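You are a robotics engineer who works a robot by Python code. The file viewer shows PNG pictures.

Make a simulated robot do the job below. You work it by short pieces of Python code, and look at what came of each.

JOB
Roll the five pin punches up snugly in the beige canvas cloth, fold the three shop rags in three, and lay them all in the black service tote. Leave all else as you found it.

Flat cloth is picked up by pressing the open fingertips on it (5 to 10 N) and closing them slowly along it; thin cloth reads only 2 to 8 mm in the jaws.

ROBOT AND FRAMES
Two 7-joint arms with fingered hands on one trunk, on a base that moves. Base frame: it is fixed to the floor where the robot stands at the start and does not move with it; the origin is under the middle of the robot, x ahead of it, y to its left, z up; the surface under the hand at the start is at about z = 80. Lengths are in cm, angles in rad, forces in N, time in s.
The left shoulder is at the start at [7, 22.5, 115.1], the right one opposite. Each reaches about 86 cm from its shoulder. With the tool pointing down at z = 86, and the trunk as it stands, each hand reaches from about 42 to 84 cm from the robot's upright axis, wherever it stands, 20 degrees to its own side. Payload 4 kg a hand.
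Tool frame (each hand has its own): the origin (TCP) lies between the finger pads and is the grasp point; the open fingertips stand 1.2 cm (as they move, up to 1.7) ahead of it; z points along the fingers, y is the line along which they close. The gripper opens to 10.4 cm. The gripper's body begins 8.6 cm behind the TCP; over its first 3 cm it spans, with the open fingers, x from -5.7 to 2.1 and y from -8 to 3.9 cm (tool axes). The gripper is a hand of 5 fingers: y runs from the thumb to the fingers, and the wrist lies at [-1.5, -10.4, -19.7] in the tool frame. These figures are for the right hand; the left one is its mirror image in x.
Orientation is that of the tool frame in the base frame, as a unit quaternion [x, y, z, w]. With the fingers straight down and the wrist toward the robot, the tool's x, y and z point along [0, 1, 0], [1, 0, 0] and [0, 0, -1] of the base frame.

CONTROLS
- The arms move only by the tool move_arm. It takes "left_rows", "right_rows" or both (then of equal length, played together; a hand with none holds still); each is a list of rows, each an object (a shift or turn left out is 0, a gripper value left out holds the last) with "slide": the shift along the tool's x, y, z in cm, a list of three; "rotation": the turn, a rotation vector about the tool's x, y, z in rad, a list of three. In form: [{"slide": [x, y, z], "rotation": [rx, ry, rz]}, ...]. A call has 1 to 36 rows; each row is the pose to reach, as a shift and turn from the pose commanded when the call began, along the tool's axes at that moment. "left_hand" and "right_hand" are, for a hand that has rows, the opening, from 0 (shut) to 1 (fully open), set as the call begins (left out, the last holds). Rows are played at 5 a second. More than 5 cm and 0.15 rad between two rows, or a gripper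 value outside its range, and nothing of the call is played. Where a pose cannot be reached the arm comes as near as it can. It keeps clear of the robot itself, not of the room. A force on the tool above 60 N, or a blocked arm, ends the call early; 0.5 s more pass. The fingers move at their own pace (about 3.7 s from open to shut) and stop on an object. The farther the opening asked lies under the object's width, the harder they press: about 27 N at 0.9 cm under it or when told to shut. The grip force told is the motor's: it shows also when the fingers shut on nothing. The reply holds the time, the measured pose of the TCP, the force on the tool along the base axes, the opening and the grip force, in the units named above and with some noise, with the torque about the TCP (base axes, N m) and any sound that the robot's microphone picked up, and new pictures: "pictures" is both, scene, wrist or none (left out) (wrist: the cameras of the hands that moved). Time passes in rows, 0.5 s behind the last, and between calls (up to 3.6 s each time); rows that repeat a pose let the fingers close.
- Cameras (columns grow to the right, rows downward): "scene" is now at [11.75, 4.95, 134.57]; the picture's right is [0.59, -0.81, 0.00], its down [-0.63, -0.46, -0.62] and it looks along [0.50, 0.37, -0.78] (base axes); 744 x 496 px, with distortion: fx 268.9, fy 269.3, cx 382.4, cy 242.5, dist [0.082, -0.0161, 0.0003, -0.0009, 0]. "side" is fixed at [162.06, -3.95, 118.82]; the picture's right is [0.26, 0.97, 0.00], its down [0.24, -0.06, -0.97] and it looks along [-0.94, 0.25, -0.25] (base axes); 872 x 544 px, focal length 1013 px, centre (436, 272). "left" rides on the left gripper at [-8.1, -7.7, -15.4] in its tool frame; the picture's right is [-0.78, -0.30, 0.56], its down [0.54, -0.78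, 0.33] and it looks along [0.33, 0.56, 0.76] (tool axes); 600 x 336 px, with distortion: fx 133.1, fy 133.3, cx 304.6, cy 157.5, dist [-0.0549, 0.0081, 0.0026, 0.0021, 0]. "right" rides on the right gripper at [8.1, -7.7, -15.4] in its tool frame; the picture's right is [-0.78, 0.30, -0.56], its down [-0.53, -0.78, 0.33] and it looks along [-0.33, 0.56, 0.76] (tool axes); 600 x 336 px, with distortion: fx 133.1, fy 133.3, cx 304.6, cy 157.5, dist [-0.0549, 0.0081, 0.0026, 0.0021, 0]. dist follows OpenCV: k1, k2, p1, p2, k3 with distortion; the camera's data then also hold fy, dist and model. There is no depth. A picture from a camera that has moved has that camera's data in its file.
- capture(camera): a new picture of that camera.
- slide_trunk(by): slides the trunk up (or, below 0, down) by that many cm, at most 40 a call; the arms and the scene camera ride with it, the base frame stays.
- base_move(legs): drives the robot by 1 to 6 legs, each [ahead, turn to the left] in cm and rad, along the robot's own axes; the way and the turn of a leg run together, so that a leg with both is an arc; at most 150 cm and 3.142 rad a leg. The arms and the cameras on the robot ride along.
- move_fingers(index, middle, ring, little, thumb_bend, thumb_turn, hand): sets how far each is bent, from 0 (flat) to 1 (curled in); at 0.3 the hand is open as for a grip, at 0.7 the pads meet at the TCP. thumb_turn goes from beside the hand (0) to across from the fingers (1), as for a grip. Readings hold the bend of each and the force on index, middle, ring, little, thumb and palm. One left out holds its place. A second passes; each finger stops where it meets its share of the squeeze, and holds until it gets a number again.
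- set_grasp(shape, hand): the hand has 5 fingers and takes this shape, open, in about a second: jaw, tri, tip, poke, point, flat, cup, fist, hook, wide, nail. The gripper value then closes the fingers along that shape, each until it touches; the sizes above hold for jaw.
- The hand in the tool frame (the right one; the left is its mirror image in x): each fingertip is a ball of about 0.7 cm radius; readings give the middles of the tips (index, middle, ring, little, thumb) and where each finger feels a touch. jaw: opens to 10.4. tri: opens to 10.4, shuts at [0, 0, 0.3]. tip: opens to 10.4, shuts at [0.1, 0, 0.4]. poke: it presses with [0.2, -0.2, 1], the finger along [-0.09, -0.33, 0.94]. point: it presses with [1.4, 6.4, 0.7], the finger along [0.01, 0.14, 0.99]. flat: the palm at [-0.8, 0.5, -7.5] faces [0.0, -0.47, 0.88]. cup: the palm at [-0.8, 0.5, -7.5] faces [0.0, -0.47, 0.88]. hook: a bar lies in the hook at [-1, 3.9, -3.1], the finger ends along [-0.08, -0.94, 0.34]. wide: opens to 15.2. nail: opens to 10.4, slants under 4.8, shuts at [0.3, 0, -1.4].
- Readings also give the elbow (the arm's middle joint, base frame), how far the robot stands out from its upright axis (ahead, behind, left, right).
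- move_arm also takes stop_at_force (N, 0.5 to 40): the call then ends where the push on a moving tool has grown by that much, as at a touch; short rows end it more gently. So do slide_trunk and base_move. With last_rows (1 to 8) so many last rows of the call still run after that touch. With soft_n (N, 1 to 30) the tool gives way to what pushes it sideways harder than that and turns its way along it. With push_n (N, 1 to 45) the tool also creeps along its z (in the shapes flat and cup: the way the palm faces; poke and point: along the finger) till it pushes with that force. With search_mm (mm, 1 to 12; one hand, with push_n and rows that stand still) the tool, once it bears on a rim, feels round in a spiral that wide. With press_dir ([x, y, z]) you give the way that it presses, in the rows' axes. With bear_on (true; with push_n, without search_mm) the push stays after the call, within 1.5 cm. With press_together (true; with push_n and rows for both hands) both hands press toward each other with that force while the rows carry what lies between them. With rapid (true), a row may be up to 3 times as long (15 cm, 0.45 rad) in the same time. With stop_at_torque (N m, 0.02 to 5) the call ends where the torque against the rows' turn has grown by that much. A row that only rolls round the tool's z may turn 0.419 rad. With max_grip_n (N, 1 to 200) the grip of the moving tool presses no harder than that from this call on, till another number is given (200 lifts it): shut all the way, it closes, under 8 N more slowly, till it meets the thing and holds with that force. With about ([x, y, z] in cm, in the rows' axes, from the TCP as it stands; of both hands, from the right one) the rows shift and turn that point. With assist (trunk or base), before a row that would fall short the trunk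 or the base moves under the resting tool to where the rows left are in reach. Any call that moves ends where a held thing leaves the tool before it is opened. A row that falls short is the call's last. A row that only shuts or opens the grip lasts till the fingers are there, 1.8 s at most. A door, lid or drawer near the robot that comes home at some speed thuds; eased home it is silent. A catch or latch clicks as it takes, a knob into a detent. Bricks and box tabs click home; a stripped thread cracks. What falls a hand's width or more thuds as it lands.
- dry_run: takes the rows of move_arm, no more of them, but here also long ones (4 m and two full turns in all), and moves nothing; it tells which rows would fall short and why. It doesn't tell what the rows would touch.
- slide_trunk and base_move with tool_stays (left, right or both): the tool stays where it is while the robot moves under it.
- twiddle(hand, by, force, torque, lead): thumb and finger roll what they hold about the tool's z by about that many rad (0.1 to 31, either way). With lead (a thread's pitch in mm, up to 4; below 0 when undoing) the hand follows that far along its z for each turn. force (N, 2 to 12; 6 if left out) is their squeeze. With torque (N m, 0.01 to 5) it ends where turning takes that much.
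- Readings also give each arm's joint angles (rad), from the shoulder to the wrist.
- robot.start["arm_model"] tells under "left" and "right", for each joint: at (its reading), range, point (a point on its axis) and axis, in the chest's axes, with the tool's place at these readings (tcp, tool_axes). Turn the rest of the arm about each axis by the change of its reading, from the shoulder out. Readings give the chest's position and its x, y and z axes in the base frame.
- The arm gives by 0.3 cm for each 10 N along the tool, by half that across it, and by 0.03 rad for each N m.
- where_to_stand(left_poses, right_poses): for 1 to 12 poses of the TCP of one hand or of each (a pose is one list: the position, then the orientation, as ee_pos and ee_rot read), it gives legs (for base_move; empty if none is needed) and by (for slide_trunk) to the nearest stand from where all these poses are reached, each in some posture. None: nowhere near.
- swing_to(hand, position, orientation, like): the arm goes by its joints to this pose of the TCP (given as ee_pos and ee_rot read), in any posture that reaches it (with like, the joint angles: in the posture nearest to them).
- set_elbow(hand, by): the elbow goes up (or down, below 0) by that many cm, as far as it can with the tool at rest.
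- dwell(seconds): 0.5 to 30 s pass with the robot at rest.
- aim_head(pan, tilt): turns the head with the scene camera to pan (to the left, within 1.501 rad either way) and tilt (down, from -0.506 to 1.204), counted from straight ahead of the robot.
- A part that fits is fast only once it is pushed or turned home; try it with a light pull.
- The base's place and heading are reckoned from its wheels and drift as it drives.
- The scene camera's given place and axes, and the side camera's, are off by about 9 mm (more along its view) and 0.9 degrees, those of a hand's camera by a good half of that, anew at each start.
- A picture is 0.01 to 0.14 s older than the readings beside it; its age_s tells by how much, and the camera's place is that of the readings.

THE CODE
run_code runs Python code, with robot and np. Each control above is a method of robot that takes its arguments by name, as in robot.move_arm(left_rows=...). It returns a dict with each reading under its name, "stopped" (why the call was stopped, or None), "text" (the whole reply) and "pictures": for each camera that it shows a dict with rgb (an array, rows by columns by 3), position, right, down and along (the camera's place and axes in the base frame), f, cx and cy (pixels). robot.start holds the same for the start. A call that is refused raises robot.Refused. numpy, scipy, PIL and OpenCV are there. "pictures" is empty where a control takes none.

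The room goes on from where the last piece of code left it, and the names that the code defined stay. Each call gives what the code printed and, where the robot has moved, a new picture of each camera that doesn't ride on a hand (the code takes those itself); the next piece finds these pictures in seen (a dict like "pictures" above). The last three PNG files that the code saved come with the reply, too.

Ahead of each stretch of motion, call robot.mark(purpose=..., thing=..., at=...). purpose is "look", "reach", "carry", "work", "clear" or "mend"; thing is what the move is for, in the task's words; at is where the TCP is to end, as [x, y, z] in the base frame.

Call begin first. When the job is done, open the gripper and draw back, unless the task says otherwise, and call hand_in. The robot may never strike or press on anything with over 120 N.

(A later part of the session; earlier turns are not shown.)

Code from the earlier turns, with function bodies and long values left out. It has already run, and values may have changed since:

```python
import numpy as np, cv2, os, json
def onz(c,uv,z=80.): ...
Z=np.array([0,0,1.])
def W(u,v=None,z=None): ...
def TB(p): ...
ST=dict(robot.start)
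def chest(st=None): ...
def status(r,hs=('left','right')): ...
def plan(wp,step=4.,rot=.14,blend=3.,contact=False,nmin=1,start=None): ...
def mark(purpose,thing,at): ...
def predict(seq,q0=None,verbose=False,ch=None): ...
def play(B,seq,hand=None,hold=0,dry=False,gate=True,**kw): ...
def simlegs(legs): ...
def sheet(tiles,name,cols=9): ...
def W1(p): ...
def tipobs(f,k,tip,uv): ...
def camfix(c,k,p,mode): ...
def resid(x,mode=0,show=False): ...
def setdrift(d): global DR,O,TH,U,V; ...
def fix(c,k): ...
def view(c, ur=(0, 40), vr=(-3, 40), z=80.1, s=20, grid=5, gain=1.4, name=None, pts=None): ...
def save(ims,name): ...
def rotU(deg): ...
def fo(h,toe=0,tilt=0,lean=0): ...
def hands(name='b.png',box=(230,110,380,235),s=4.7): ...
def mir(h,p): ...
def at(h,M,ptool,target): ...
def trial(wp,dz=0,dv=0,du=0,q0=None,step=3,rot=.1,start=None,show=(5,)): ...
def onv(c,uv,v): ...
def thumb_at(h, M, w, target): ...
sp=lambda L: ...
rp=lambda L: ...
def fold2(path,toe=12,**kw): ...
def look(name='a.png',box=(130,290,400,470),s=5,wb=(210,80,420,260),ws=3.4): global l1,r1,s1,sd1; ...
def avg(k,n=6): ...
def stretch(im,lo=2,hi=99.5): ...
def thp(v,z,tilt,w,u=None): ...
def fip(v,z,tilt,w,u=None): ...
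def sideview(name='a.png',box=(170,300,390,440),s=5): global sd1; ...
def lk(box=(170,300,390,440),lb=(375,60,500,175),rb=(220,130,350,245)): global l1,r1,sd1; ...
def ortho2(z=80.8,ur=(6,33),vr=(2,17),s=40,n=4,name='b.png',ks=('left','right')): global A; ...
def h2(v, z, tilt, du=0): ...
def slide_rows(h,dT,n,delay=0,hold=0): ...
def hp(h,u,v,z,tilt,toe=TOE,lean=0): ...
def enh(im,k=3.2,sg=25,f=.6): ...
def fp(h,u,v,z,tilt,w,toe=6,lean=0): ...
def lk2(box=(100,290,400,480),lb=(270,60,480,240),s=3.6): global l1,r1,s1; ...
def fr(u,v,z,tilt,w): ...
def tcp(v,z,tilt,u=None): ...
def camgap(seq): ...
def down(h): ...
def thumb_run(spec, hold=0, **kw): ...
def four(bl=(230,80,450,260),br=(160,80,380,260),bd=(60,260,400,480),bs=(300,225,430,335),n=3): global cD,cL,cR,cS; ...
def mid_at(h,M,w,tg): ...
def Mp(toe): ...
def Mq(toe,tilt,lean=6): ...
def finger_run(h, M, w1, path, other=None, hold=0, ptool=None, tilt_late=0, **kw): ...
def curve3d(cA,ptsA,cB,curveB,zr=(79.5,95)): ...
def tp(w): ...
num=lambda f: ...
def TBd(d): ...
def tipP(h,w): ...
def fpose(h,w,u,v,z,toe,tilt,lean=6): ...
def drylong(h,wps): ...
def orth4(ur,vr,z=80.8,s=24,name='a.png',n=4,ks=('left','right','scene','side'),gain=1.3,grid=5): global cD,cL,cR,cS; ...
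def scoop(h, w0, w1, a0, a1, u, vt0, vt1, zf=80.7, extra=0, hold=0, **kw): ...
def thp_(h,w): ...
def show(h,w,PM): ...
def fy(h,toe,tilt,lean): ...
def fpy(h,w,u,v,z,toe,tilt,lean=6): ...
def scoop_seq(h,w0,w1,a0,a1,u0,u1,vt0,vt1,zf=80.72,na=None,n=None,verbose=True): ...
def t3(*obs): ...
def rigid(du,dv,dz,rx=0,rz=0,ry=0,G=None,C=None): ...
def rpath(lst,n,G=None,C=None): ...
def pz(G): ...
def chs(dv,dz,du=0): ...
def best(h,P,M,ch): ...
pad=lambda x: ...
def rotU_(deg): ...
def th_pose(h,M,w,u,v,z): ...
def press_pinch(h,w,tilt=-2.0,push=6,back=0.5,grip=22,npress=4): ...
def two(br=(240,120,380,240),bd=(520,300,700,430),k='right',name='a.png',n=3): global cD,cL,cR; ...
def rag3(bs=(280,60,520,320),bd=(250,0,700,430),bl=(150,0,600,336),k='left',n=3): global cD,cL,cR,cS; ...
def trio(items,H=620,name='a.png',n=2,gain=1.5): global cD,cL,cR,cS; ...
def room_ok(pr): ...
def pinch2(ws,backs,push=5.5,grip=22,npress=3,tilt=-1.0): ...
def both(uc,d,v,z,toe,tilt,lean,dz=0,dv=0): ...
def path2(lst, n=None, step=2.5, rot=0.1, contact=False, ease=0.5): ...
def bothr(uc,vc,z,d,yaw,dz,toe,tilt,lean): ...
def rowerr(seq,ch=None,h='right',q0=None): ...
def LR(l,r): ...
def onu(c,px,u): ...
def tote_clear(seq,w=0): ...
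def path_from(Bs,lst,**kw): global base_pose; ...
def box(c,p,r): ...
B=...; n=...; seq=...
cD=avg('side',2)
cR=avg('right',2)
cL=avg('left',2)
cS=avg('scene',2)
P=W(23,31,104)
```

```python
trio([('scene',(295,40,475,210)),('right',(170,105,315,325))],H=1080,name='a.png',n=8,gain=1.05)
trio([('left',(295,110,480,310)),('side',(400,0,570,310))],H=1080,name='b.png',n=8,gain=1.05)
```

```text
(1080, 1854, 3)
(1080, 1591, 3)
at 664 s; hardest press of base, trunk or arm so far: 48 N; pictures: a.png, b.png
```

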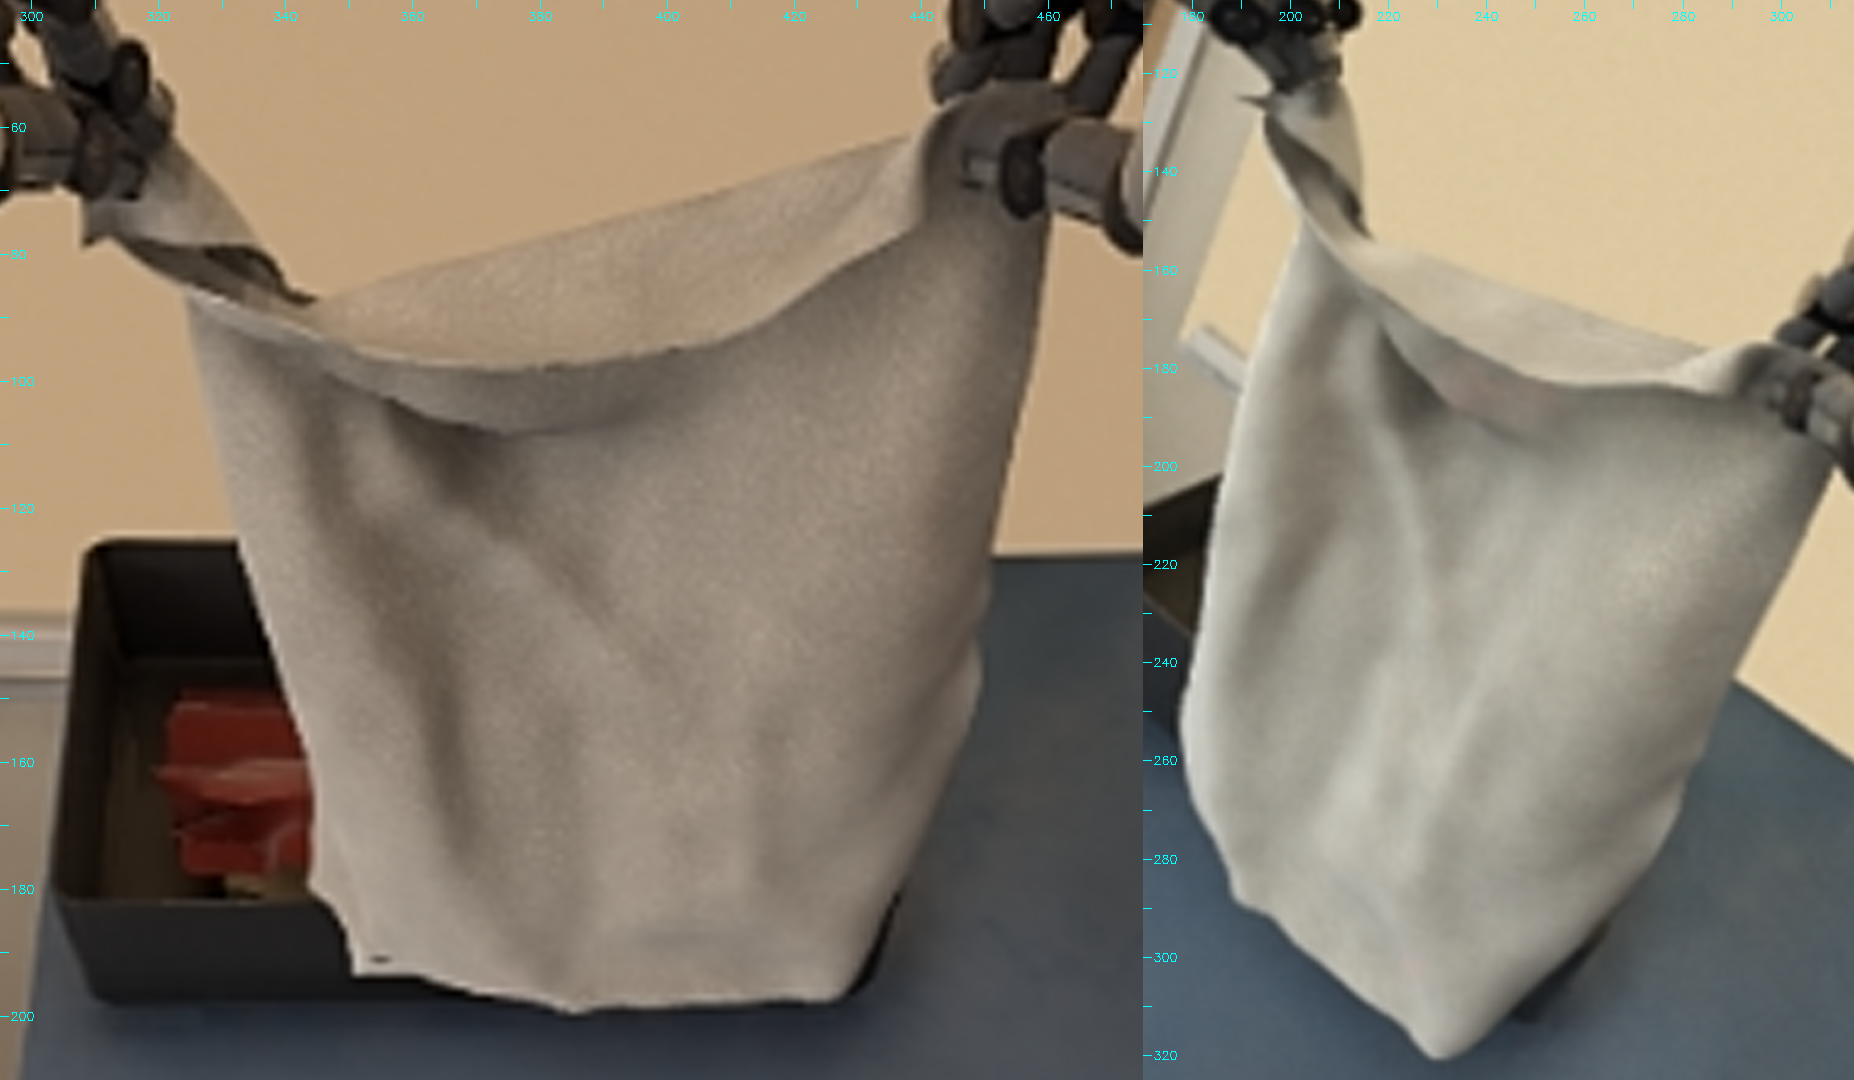

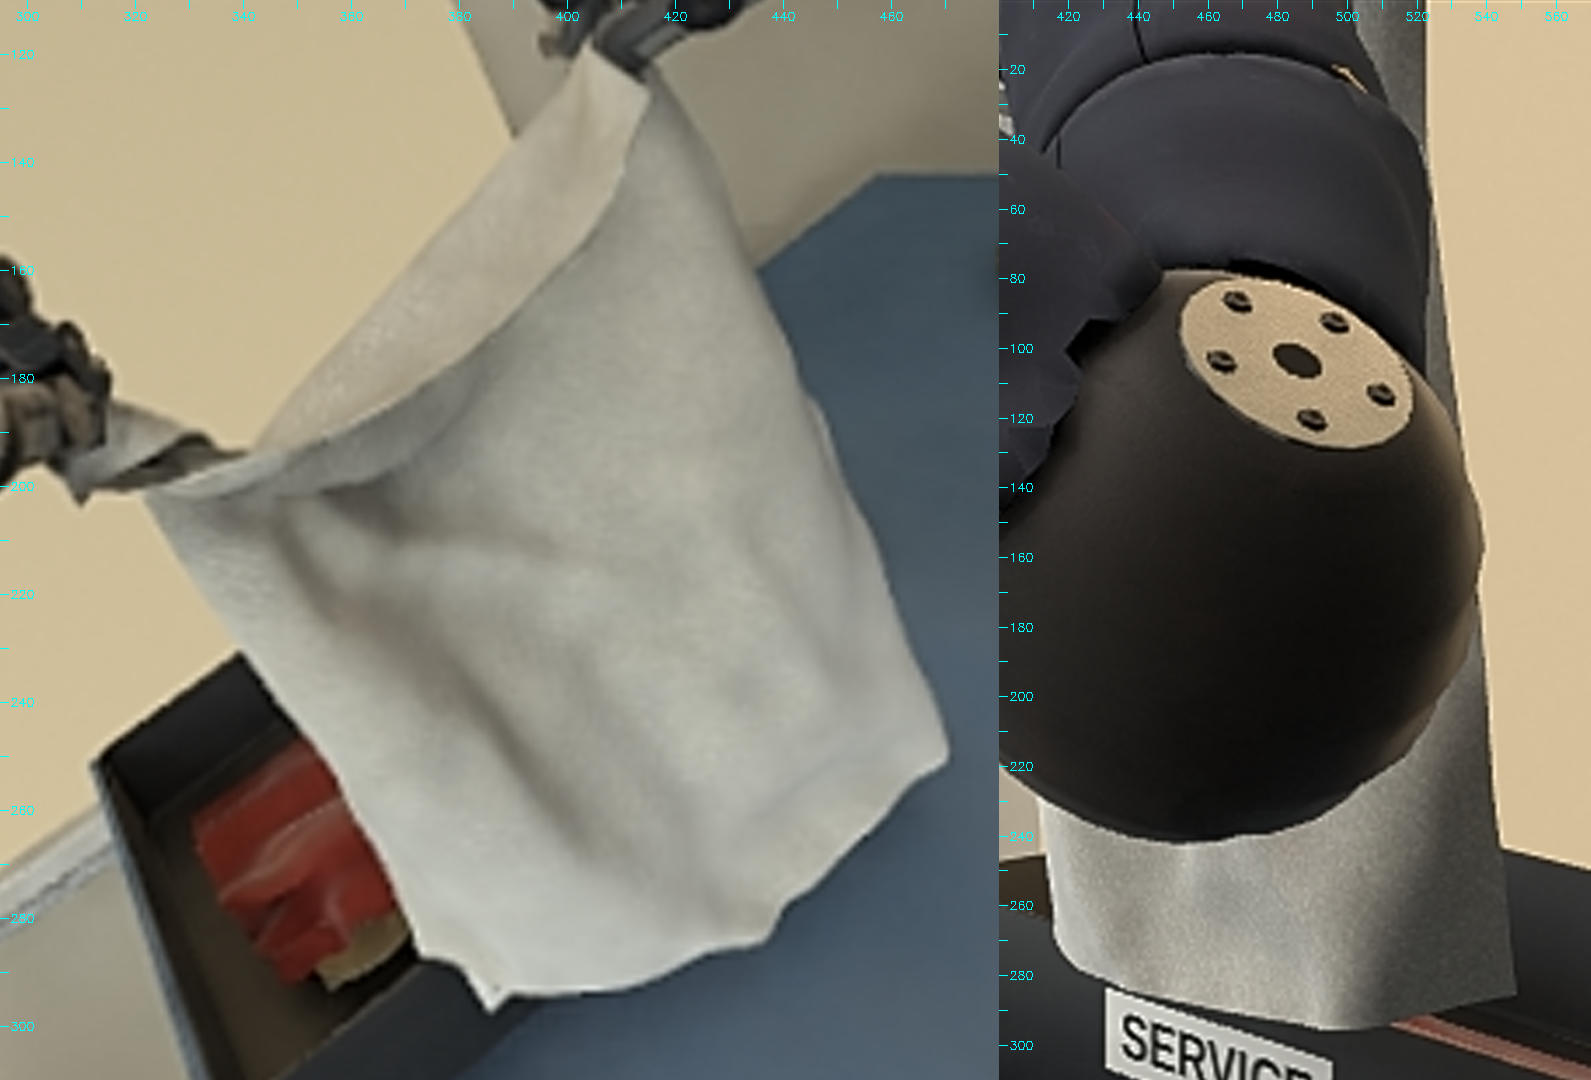

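```python
print('S',t3((cS,(351,193.3)),(cL,(386,297))), t3((cS,(351,193.3)),(cL,(386,297)),(cR,(190,288))))
print('notch',t3((cS,(344,179.5)),(cL,(373,286.5))))
print('mid',t3((cS,(386,199)),(cL,(436,284))))
print('bend',t3((cS,(428,197)),(cL,(470,250)),(cR,(231,321))))
print('Ptip',t3((cS,(308.5,78)),(cL,(310,203)),(cR,(189.5,125))))
print('Qtip',TB(onz(cL,[(415,127)],120)[0]))
for u in (28,30,32,34): print('R',u,TB(onu(cD,(548,285),u)).round(1) if True else 0)
print('rim'); print(curve3d(cS,[(325,86),(345,93),(360,97),(380,98),(400,95),(415,91),(430,81)],cR,[(196,130),(203,149),(215,162),(235,177),(255,183),(275,183),(288,185)],zr=(108,125)))
print('ridge'); print(curve3d(cS,[(345,87),(370,80),(400,72),(430,63)],cL,[(342,193),(360,170),(380,146),(402,120)],zr=(108,125)))
print('left sil'); print(curve3d(cS,[(325,86),(329,105),(334,128),(340,148),(344,165)],cL,[(322,201),(332,218),(345,238),(360,258),(372,284)],zr=(86,125)))
print('left sil R'); print(curve3d(cS,[(325,86),(329,105),(334,128),(340,148),(344,165)],cR,[(203,152),(193,172),(186,200),(181,230),(178,255),(182,272),(189,287)],zr=(86,125)))
print('tri edge'); print(curve3d(cS,[(317,77.5),(325,78.5),(333,79),(338,84)],cR,[(196,129),(203,135),(210,142),(214,149)],zr=(108,125)))
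```

```text
S [15.1 36.  83.9] [16.9 40.8 73.3]
notch [13.7 35.8 89.8]
mid [24.5 30.  89.1]
bend [35.4 30.3 89.2]
Ptip [ 11.6  30.8 119. ]
Qtip [ 32.237  30.198 120.   ]
R 28 [ 7.4 55.8 87.1]
R 30 [ 8.4 53.1 87.9]
R 32 [ 9.5 50.5 88.6]
R 34 [10.6 47.9 89.4]
rim
[[ 13.8  31.3 117.5   0.1]
 [ 17.1  29.4 117.7   0.1]
 [ 19.4  29.1 117.3   0. ]
 [ 22.8  32.7 114.7   0.1]
 [ 25.9  30.1 117.    0.1]
 [ 28.1  29.1 118.3   0.2]
 [ 30.2  29.4 119.7   0.1]]
ridge
[[ 17.2  29.2 118.8   0.1]
 [ 21.1  32.7 117.7   0. ]
 [ 26.4  37.7 116.    0.1]
 [ 32.   39.9 116.2   0. ]]
left sil
[[ 13.4  33.7 115.9   0.2]
 [ 13.5  34.3 112.1   0.2]
 [ 13.6  34.6 106.9   0.1]
 [ 14.1  35.1 101.3   0.2]
 [ 14.2  37.3  93.7   0.2]]
left sil R
[[ 13.3  34.3 115.5   7.5]
 [ 13.6  33.2 112.9   0.2]
 [ 13.9  32.7 108.4   0.2]
 [ 14.5  32.7 103.5   0.3]
 [ 14.7  33.4  97.8   0.3]]
tri edge
[[ 12.5  33.2 117.6   0.5]
 [ 14.   31.8 118.4   0.7]
 [ 15.4  30.4 119.2   1.4]
 [ 15.8  32.8 116.9   0.1]]
at 664 s; hardest press of base, trunk or arm so far: 48 N; pictures: none, as the robot has not moved
```

```python
for z in (88.5,89,89.5,90): print(z,'R',TB(onz(cD,[(548,285)],z)[0]).round(1),'S',TB(onz(cS,[(351,193.3)],z)[0]).round(1),TB(onz(cL,[(386,297)],z)[0]).round(1),'bend',TB(onz(cD,[(502,295)],z)[0]).round(1),'Sside',TB(onz(cD,[(416,268)],z)[0]).round(1))
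print(chest())
for nm,lst in {'a':[both(21.5,21.7,36,121,14,-45,10),both(20.7,21.7,41,117.5,14,-42,10)]}.items():
    B,seq,n=path2(lst); play(B,seq,dry=True); print(n,camgap(seq).min())
```

```text
88.5 R [31.7 40.7 88.5] S [15.6 32.5 88.5] [14.7 33.5 88.5] bend [31.6 33.7 88.5] Sside [16.1 33.6 88.5]
89 R [33.  39.4 89. ] S [15.7 32.1 89. ] [14.6 33.3 89. ] bend [33.  32.5 89. ] Sside [17.7 32.4 89. ]
89.5 R [34.3 38.1 89.5] S [15.7 31.7 89.5] [14.6 33.  89.5] bend [34.3 31.3 89.5] Sside [19.3 31.2 89.5]
90 R [35.7 36.8 90. ] S [15.7 31.4 90. ] [14.6 32.7 90. ] bend [35.6 30.1 90. ] Sside [20.9 30.  90. ]
(array([ 70.82, -24.29, 127.05]), array([[-0.36 , -0.933,  0.001],
       [ 0.933, -0.36 ,  0.   ],
       [-0.   ,  0.001,  1.   ]]))
 pred left n 6 err 0.0 margin 0.23 q [ 0.63  0.36 -0.31  1.97  0.41 -1.03  0.35] elbow end [-12.   4. 103.] min [-13.   2. 102.] max [-12.   4. 103.]
 pred right n 6 err 0.0 margin 0.27 q [ 0.83  0.58 -0.66  1.91  0.43 -0.87  0.67] elbow end [ 61.   4. 109.] min [ 61.  -0. 109.] max [ 65.   4. 110.]
 dry: None | every row is in reach
6 19.54361947871649
at 664 s; hardest press of base, trunk or arm so far: 48 N; pictures: scene, side
```

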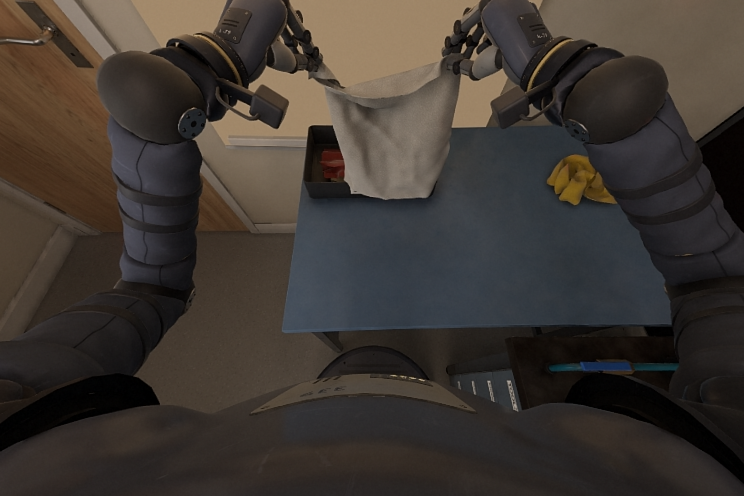

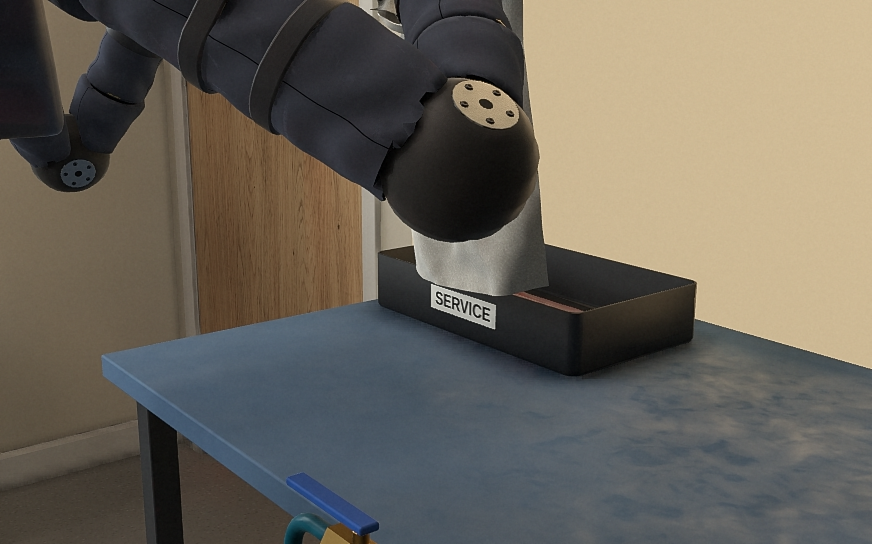

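```python
def LRy(uc,vc,z,d,yaw,tl,tr,tilt,lean,dz=0):
    c,s=np.cos(np.radians(yaw)),np.sin(np.radians(yaw))
    return LR((uc-d/2*c,vc-d/2*s,z-dz/2,tl,tilt,lean),(uc+d/2*c,vc+d/2*s,z+dz/2,tr,tilt,lean))
lay=[LRy(21.5,32,114,21.7,-14,24,-4,-42,8),LRy(21,25,106,21.7,-12,24,-2,-36,8),LRy(20.7,17,98,21.7,-6,22,6,-26,6),LRy(20.7,11,92.5,21.7,0,18,14,-16,5),LRy(20.7,8.5,89.5,21.7,0,18,16,-10,5)]
B,seq,n=path2(lay); pr=play(B,seq,dry=True); print(n,camgap(seq).round(0))
print(np.round(pr['right']['Q'][::3],2)); print(np.round(pr['left']['Q'][::3],2))
```

```text
pred left n 23 err 1.4 margin 0.05 q [-0.53  0.21 -0.29  2.47  0.05 -1.08  0.1 ] elbow end [ -9. -31.  98.] min [-18. -31.  97.] max [ -9.   2. 102.]
 pred right n 23 err 1.1 margin 0.03 q [ 1.18  0.84 -2.19  2.47 -0.2  -1.29  1.82] elbow end [ 67.   2. 117.] min [ 58.  -9. 101.] max [ 68.   2. 118.]
 dry: left falls short in model | every row is in reach
23 [21. 20. 19. 18. 17. 16. 16. 16. 16. 16. 16. 16. 16. 16. 16. 16. 16. 16. 15. 15. 15. 15. 15.]
[[ 0.71  0.76 -0.53  2.3   0.46 -1.    0.78]
 [ 0.64  0.62 -0.61  2.35  0.12 -1.22  0.88]
 [ 0.54  0.5  -0.74  2.37 -0.2  -1.4   0.95]
 [ 0.37  0.56 -0.8   2.45 -0.3  -1.38  1.01]
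 [ 0.3   0.69 -0.92  2.48 -0.32 -1.33  1.12]
 [ 0.52  0.87 -1.31  2.48 -0.32 -1.32  1.39]
 [ 1.02  0.91 -1.92  2.48 -0.26 -1.31  1.7 ]
 [ 1.19  0.85 -2.18  2.48 -0.21 -1.31  1.83]]
[[ 0.56  0.37 -0.3   2.29  0.41 -1.19  0.42]
 [ 0.51  0.42 -0.3   2.19  0.49 -1.06  0.34]
 [ 0.43  0.47 -0.3   2.14  0.55 -0.95  0.27]
 [ 0.22  0.51 -0.29  2.27  0.49 -0.93  0.29]
 [-0.    0.51 -0.29  2.39  0.36 -0.96  0.32]
 [-0.21  0.49 -0.32  2.47  0.21 -0.99  0.34]
 [-0.39  0.34 -0.31  2.47  0.1  -1.02  0.22]
 [-0.51  0.22 -0.29  2.47  0.05 -1.06  0.11]]
at 664 s; hardest press of base, trunk or arm so far: 48 N; pictures: scene, side
```

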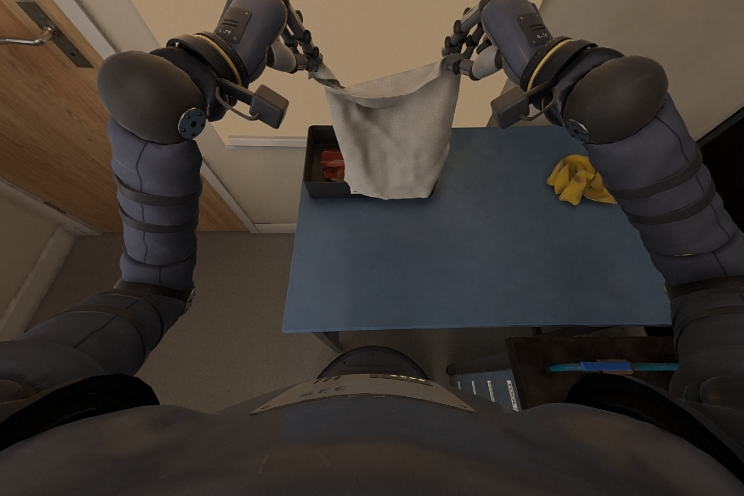

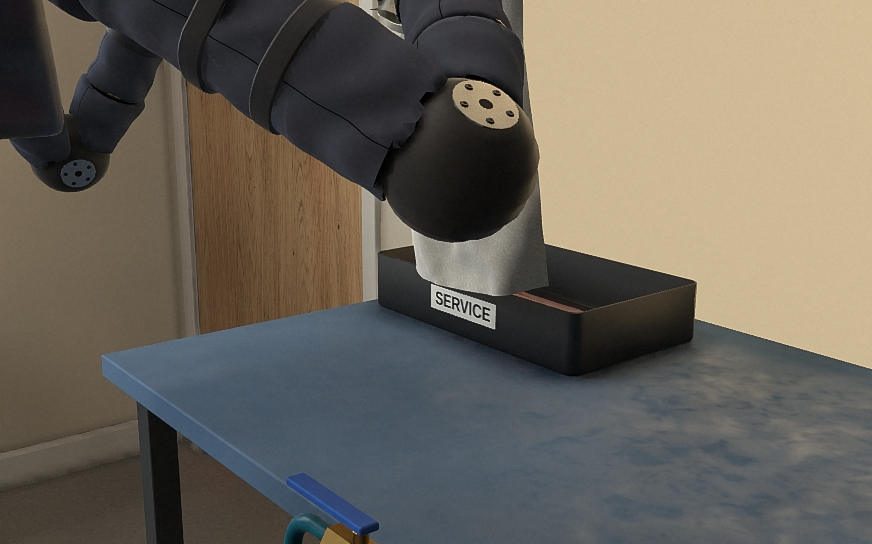

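```python
mark('work','white shop rag',W(32,28,114))
r=robot.slide_trunk(by=6,tool_stays='both'); status(r); print(chest()[0])
B,seq,n=path2(lay); pr=play(B,seq,dry=True); print(n)
B,seq,n=path2([LRy(21.5,31.5,113.8,21.7,-14,24,-6,-42,8)],step=2.2,rot=0.07); print(n,camgap(seq).min()); r=play(B,seq)
trio([('scene',(300,70,470,240)),('side',(390,120,620,400))],H=900,name='a.png',n=4,gain=1.1)
trio([('right',(130,60,370,336)),('left',(260,60,500,336))],H=900,name='b.png',n=3,gain=1.1)
```

```text
left T [ 12.61  30.94 121.4 ] w 0.0 gf 18.1 F [2.4, -1.1, 1.7] ff [0.0, 0.1, 0.1, 0.0, 0.0, 0.0] el [-13.  -3. 105.] q [ 0.38  0.38 -0.33  2.3   0.31 -1.03  0.41]
right T [ 33.36  30.98 121.48] w 0.2 gf 17.9 F [-0.3, -0.1, -0.3] ff [0.0, 0.1, 0.0, 0.0, 0.1, 0.1] el [ 66.  -5. 114.] q [ 0.54  0.79 -0.54  2.26  0.39 -0.8   0.76]
  | hardest press of base, trunk or arm so far: 48 N / stops so far: 1
[ 70.75 -24.29 133.13]
 pred left n 23 err 0.0 margin 0.17 q [-0.52  0.38 -0.39  2.31 -0.04 -0.87  0.32] elbow end [-14. -30. 105.] min [-18. -30. 104.] max [-14.  -3. 106.]
 pred right n 23 err 0.0 margin 0.15 q [-0.13  0.76 -0.86  2.29 -0.22 -0.96  0.95] elbow end [ 65. -21. 108.] min [ 56. -21. 104.] max [ 65.  -5. 112.]
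 dry: None | every row is in reach
23
8 15.309223645457763
left T [ 10.95  34.12 113.91] w 0.0 gf 17.8 F [2.4, -0.8, 2.2] ff [0.1, 0.0, 0.1, 0.1, 0.1, 0.1] el [-17.  -5. 106.] q [ 0.32  0.5  -0.35  2.1   0.48 -0.76  0.28]
right T [ 31.93  28.79 113.95] w 0.2 gf 18.2 F [-1.6, 2.5, 1.5] ff [0.0, 0.0, 0.0, 0.0, 0.0, 0.0] el [ 55.  -8. 104.] q [ 0.3   0.4  -0.66  2.31 -0.41 -1.22  0.89]
  | left joints allow a turn about the tool's z of: [5.061, -0.873] / right joints allow a turn about the tool's z of: [0.873, -5.585] / hardest press of base, trunk or arm so far: 48 N / stops so far: 1
(900, 1639, 3)
(900, 1564, 3)
at 669 s; hardest press of base, trunk or arm so far: 48 N; pictures: scene, side, a.png, b.png
```

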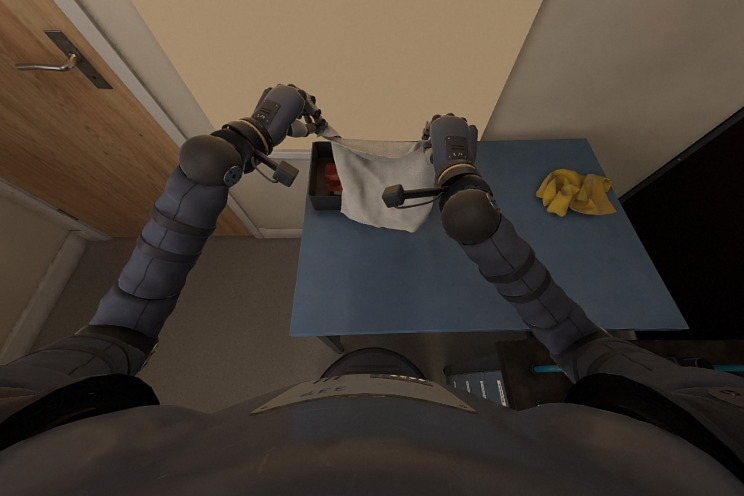

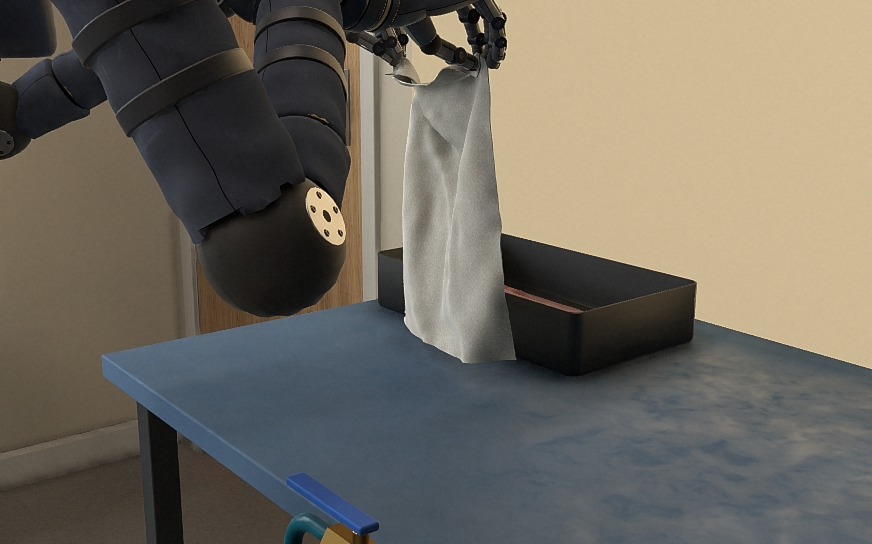

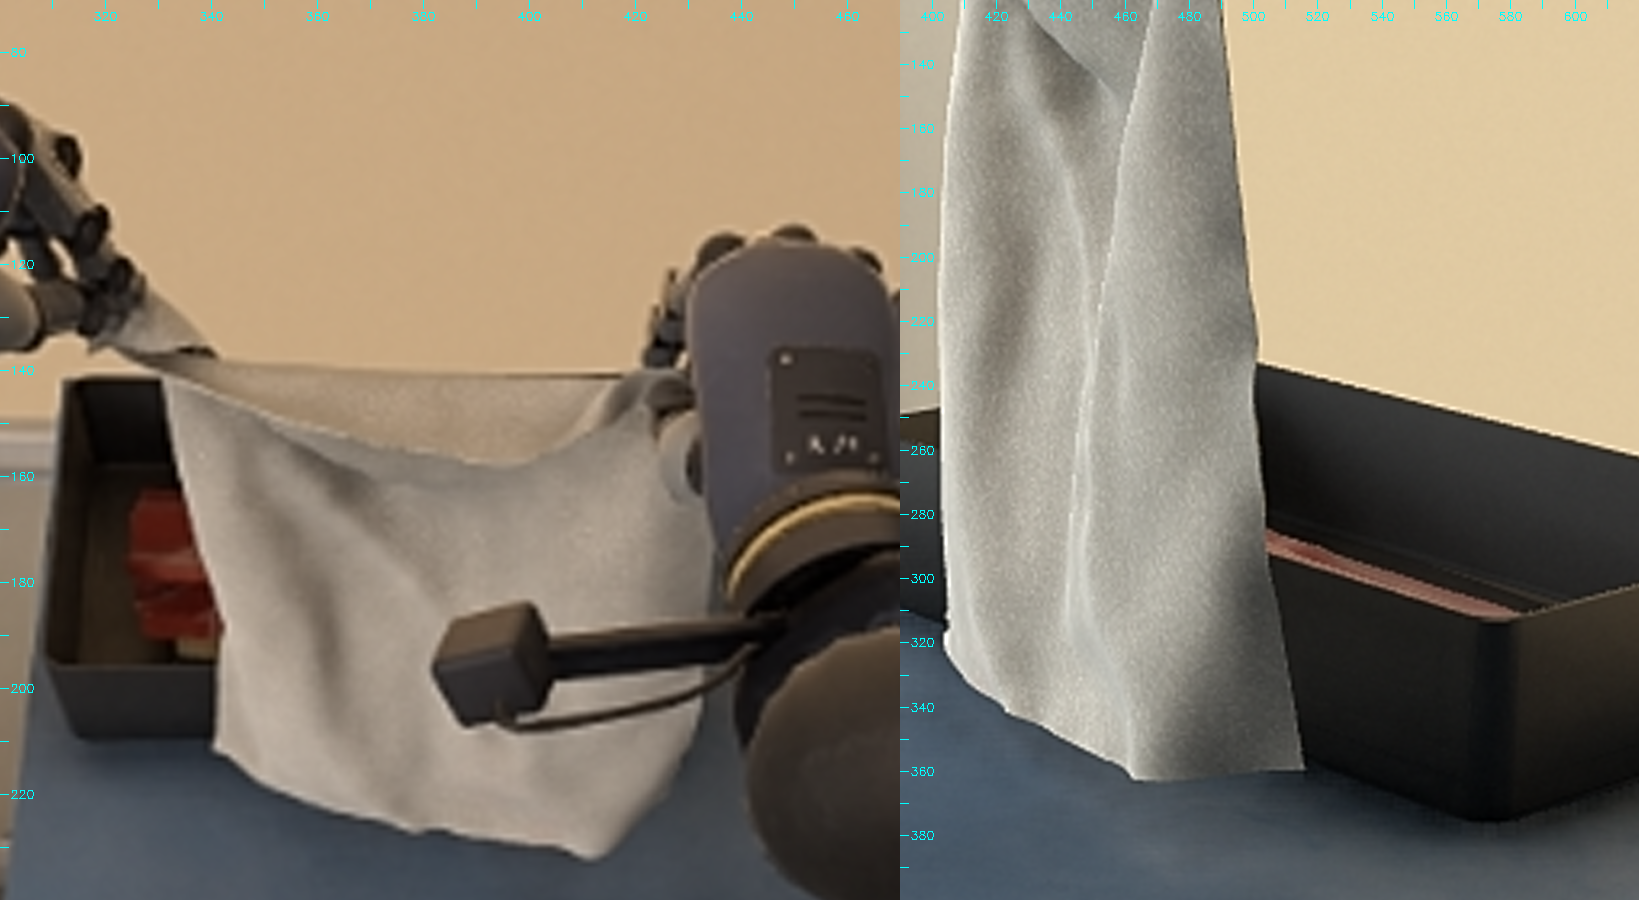

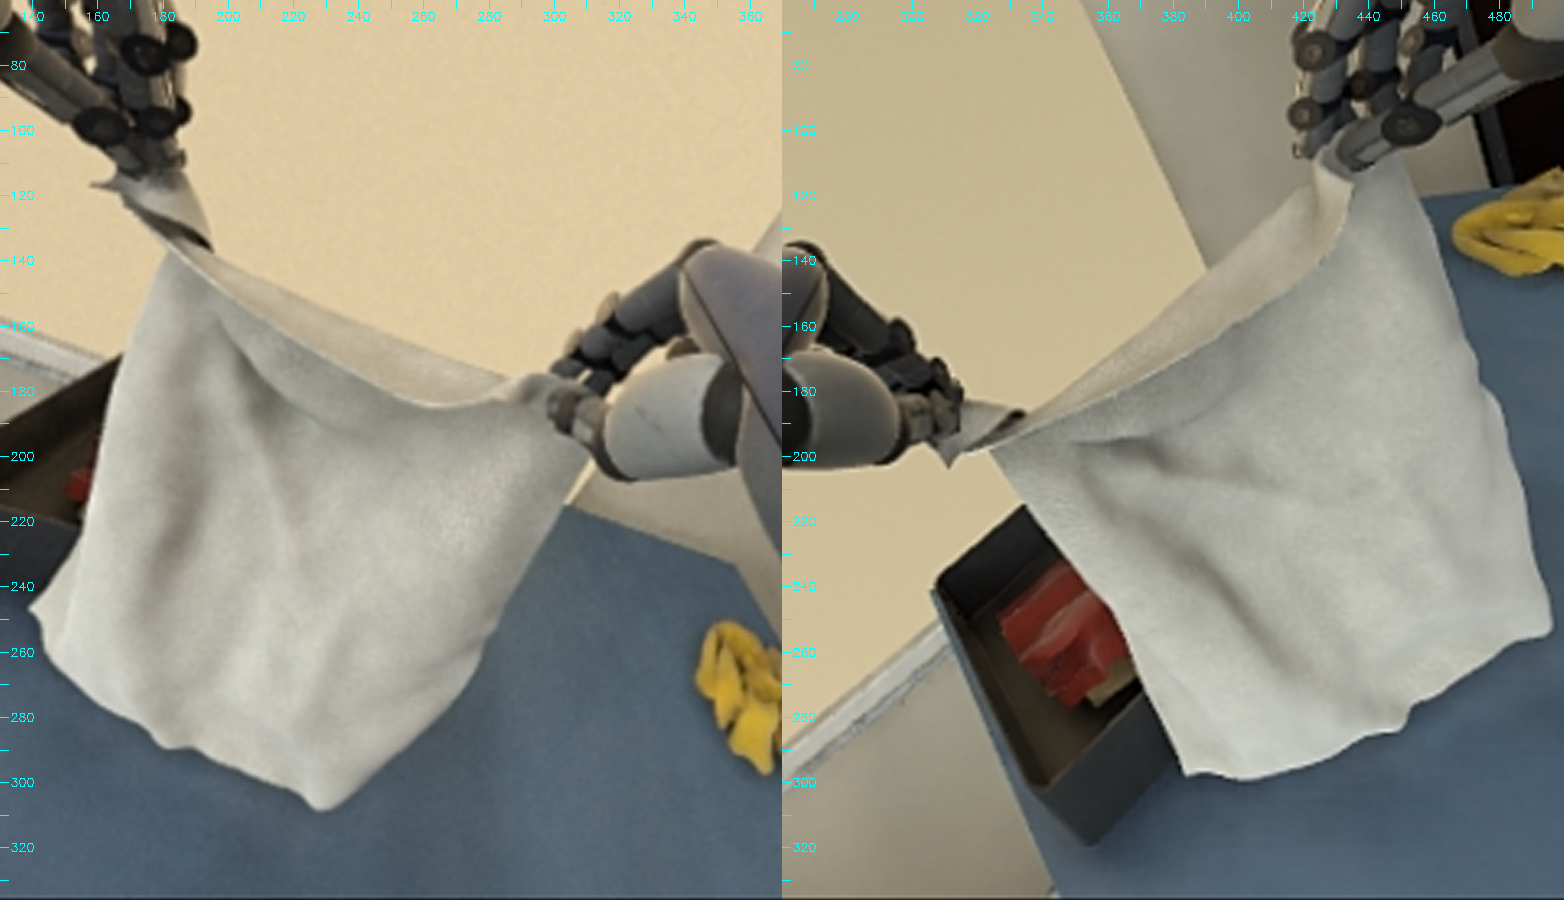

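```python
print('bend',t3((cD,(462,362)),(cS,(413,232)),(cL,(496,252)),(cR,(229,308))),'S',t3((cS,(340.5,211.5)),(cL,(384,297)),(cR,(139,246))))
lay=[LRy(21.3,28,111.3,21.7,-14,24,-5,-40,8),LRy(21,23.5,106.5,21.7,-12,24,-2,-36,8),LRy(20.7,17,99,21.7,-7,22,6,-26,6),LRy(20.7,11.5,93,21.7,-2,18,14,-16,5)]
mark('work','white shop rag',W(31.5,11,93))
B,seq,n=path2(lay,step=2.0); print(n,camgap(seq).min()); r=play(B,seq)
orth4((2,42),(4,40),z=80.5,s=21,name='a.png',n=3,gain=1.2)
```

```text
bend [33.  27.2 82.6] S [11.3 35.6 81.2]
19 15.286031471674788
left T [ 9.75 11.91 92.94] w 0.0 gf 18.2 F [-0.7, 0.9, 1.1] ff [0.1, 0.0, 0.1, 0.1, 0.0, 0.0] el [-15. -28. 105.] q [-0.45  0.41 -0.38  2.34 -0.01 -0.85  0.34]
right T [31.63 11.07 92.97] w 0.2 gf 17.8 F [-1.4, 0.3, -0.5] ff [0.1, 0.0, 0.0, 0.0, 0.1, 0.1] el [ 64. -20. 108.] q [-0.12  0.76 -0.82  2.34 -0.26 -0.97  0.97]
  | left joints allow a turn about the tool's z of: [5.236, -0.524] / right joints allow a turn about the tool's z of: [1.571, -5.411] / hardest press of base, trunk or arm so far: 48 N / stops so far: 1
at 673 s; hardest press of base, trunk or arm so far: 48 N; pictures: scene, side, a.png
```

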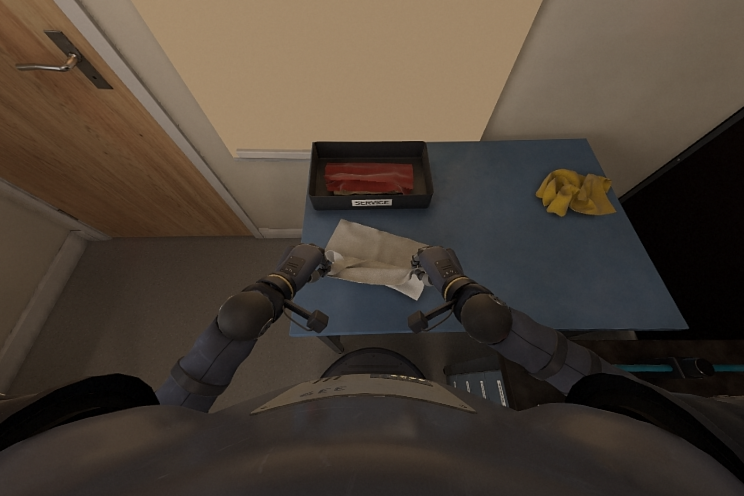

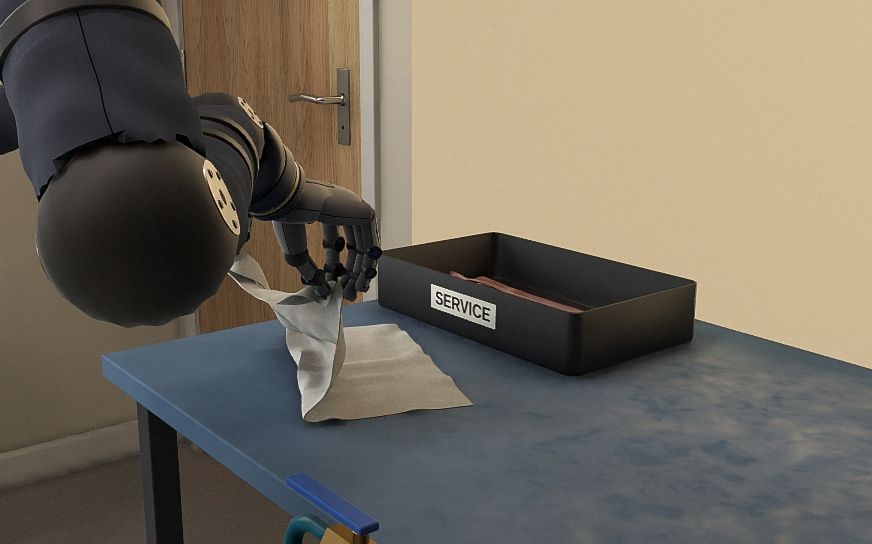

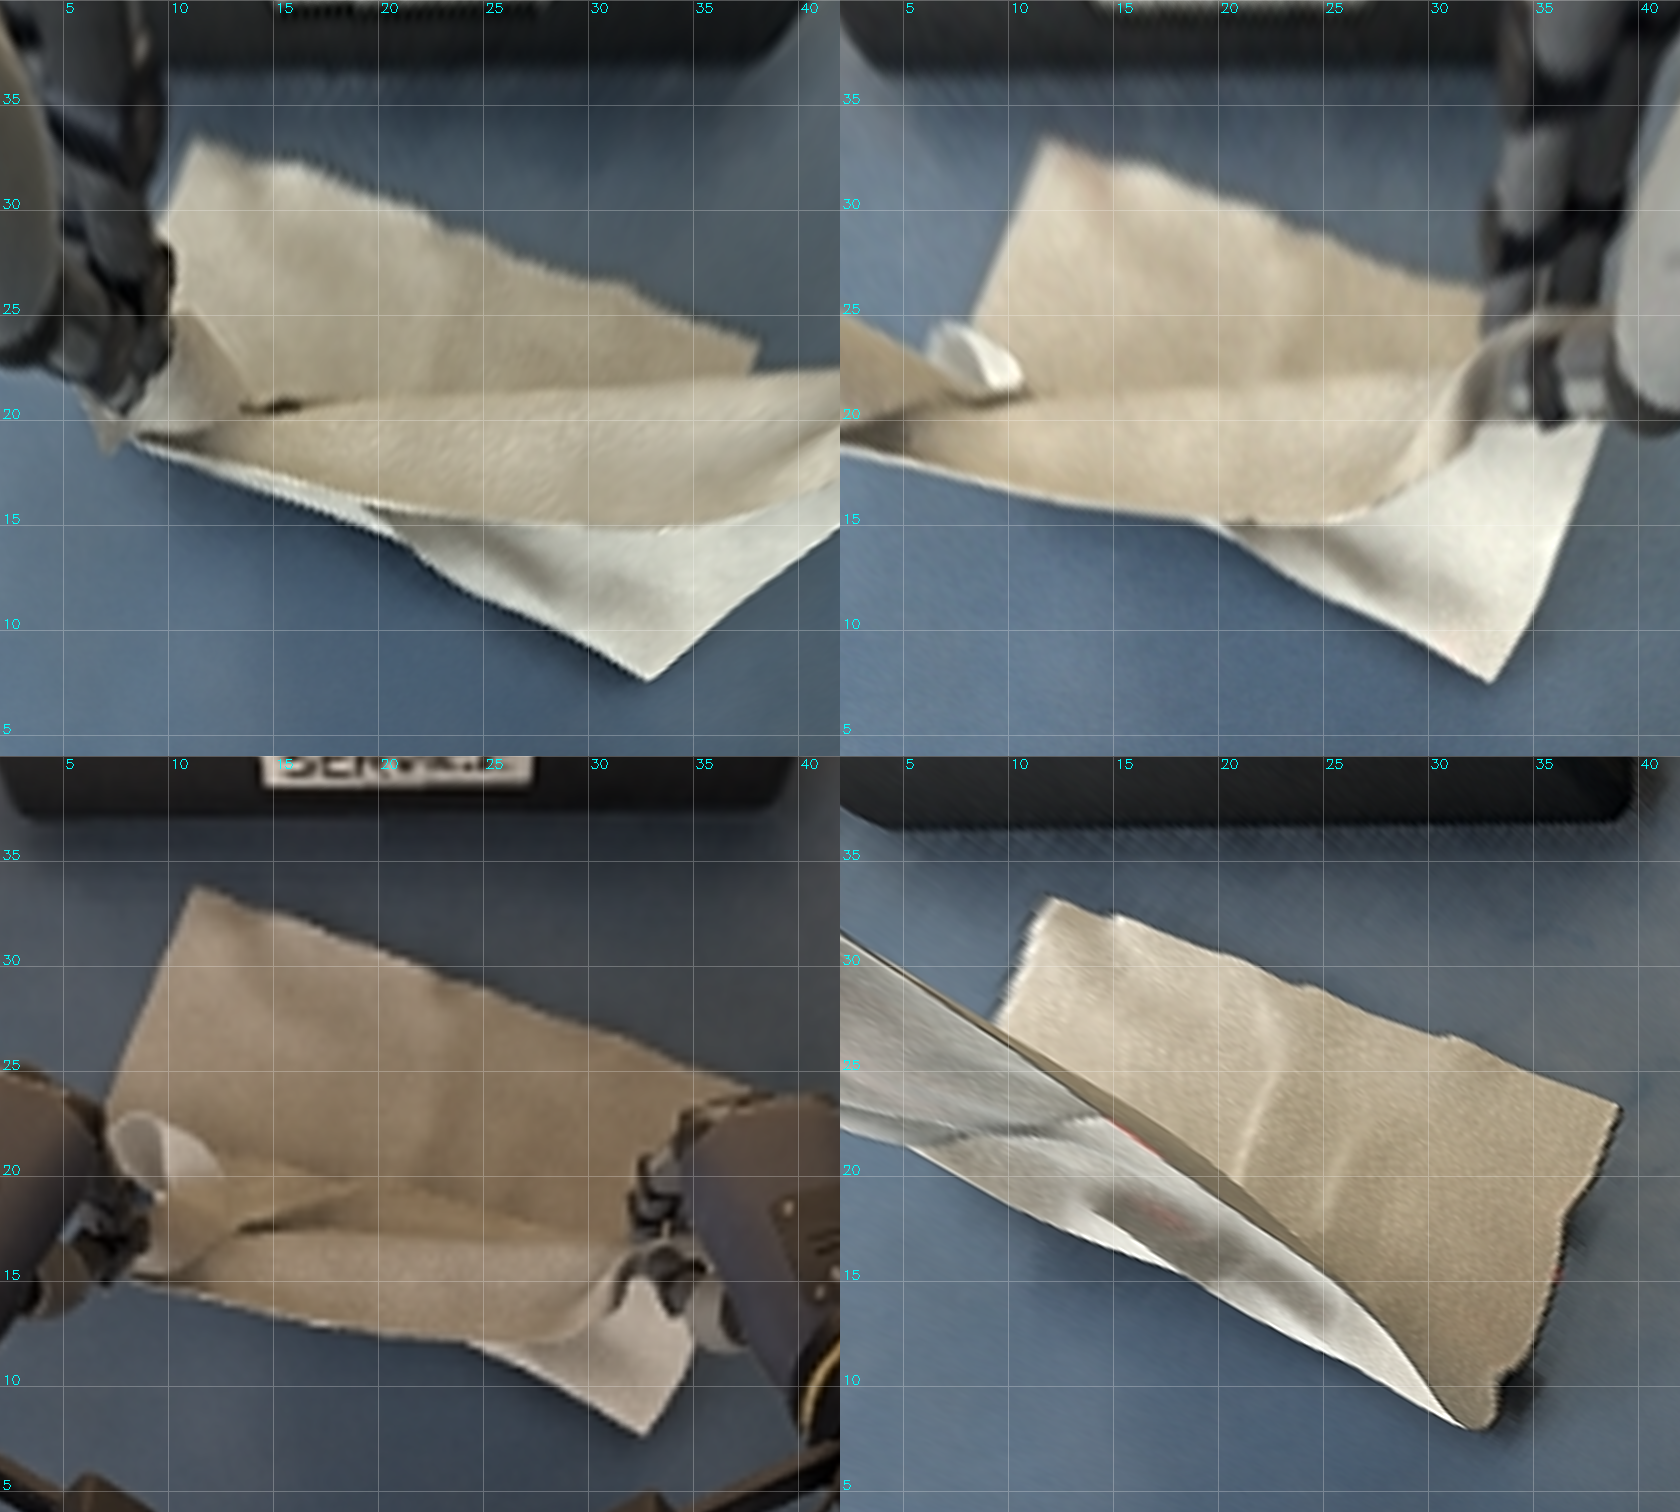

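```python
Hm=np.array([25.15,28.55]); dS=np.array([-0.345,-0.939]); eT=np.array([0.939,-0.345])
def st(s,t): return Hm+s*dS+t*eT
def ts(p): q=np.array(p[:2])-Hm; return round(q@dS,1),round(q@eT,1)
l=[LR((7.8,7.5,88.5,18,-4,5),(29.2,8.5,90.8,12,-12,5)),LR((6.6,4.8,84.2,16,8,5),(27.6,7.3,88.3,12,-8,5))]
B,seq,n=path2(l,step=1.8); pr=play(B,seq,dry=True); print(n,camgap(seq).round(0),[round(np.linalg.norm(a[0]-b[0]),1) for a,b in zip(seq['left'],seq['right'])])
print(ts((6.6,4.8)),ts((27.6,7.3)))
M=fy('left',55,-1,2); PM=th_pose('left',M,3.6,2.8,3.6,81.0); show('left',3.6,PM)
Bs={h:seq[h][-1] for h in seq}
B2,s2,n2=plan({'left':[(PM[0]+Z*4,M),PM]},start=Bs)
p2=predict(s2,q0={'left':pr['left']['q']},verbose=True); print(room_ok(p2))
```

```text
pred left n 8 err 0.0 margin 0.17 q [-0.45  0.43 -0.39  2.22  0.09 -1.13  0.36] elbow end [-15. -28. 105.] min [-16. -29. 105.] max [-15. -28. 106.]
 pred right n 8 err 0.0 margin 0.17 q [-0.15  0.59 -0.92  2.25 -0.33 -1.09  0.94] elbow end [ 60. -21. 105.] min [ 60. -21. 105.] max [ 64. -20. 108.]
 dry: None | every row is in reach
8 [15. 15. 14. 14. 13. 12. 12. 12.] [np.float64(21.8), np.float64(21.7), np.float64(21.6), np.float64(21.6), np.float64(21.5), np.float64(21.5), np.float64(21.5), np.float64(21.5)]
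(np.float64(28.7), np.float64(-9.2)) (np.float64(19.1), np.float64(9.6))
left TCP [ 4.9  5.1 81.3] mid [ 6.4  7.4 80.9] idx [ 7.3  6.  81. ] ring [ 5.4  8.8 81.3] th [ 2.8  3.6 81. ] cam [ 2.7 -5.7 96.9] wr [ -5.1   0.7 100.8]
 pred left n 8 err 0.0 margin 0.29 q [-0.27  0.83 -0.6   2.05  0.66 -0.66 -0.25] elbow end [-26. -20. 111.] min [-27. -27. 106.] max [-17. -20. 111.]
None
at 673 s; hardest press of base, trunk or arm so far: 48 N; pictures: scene, side
```

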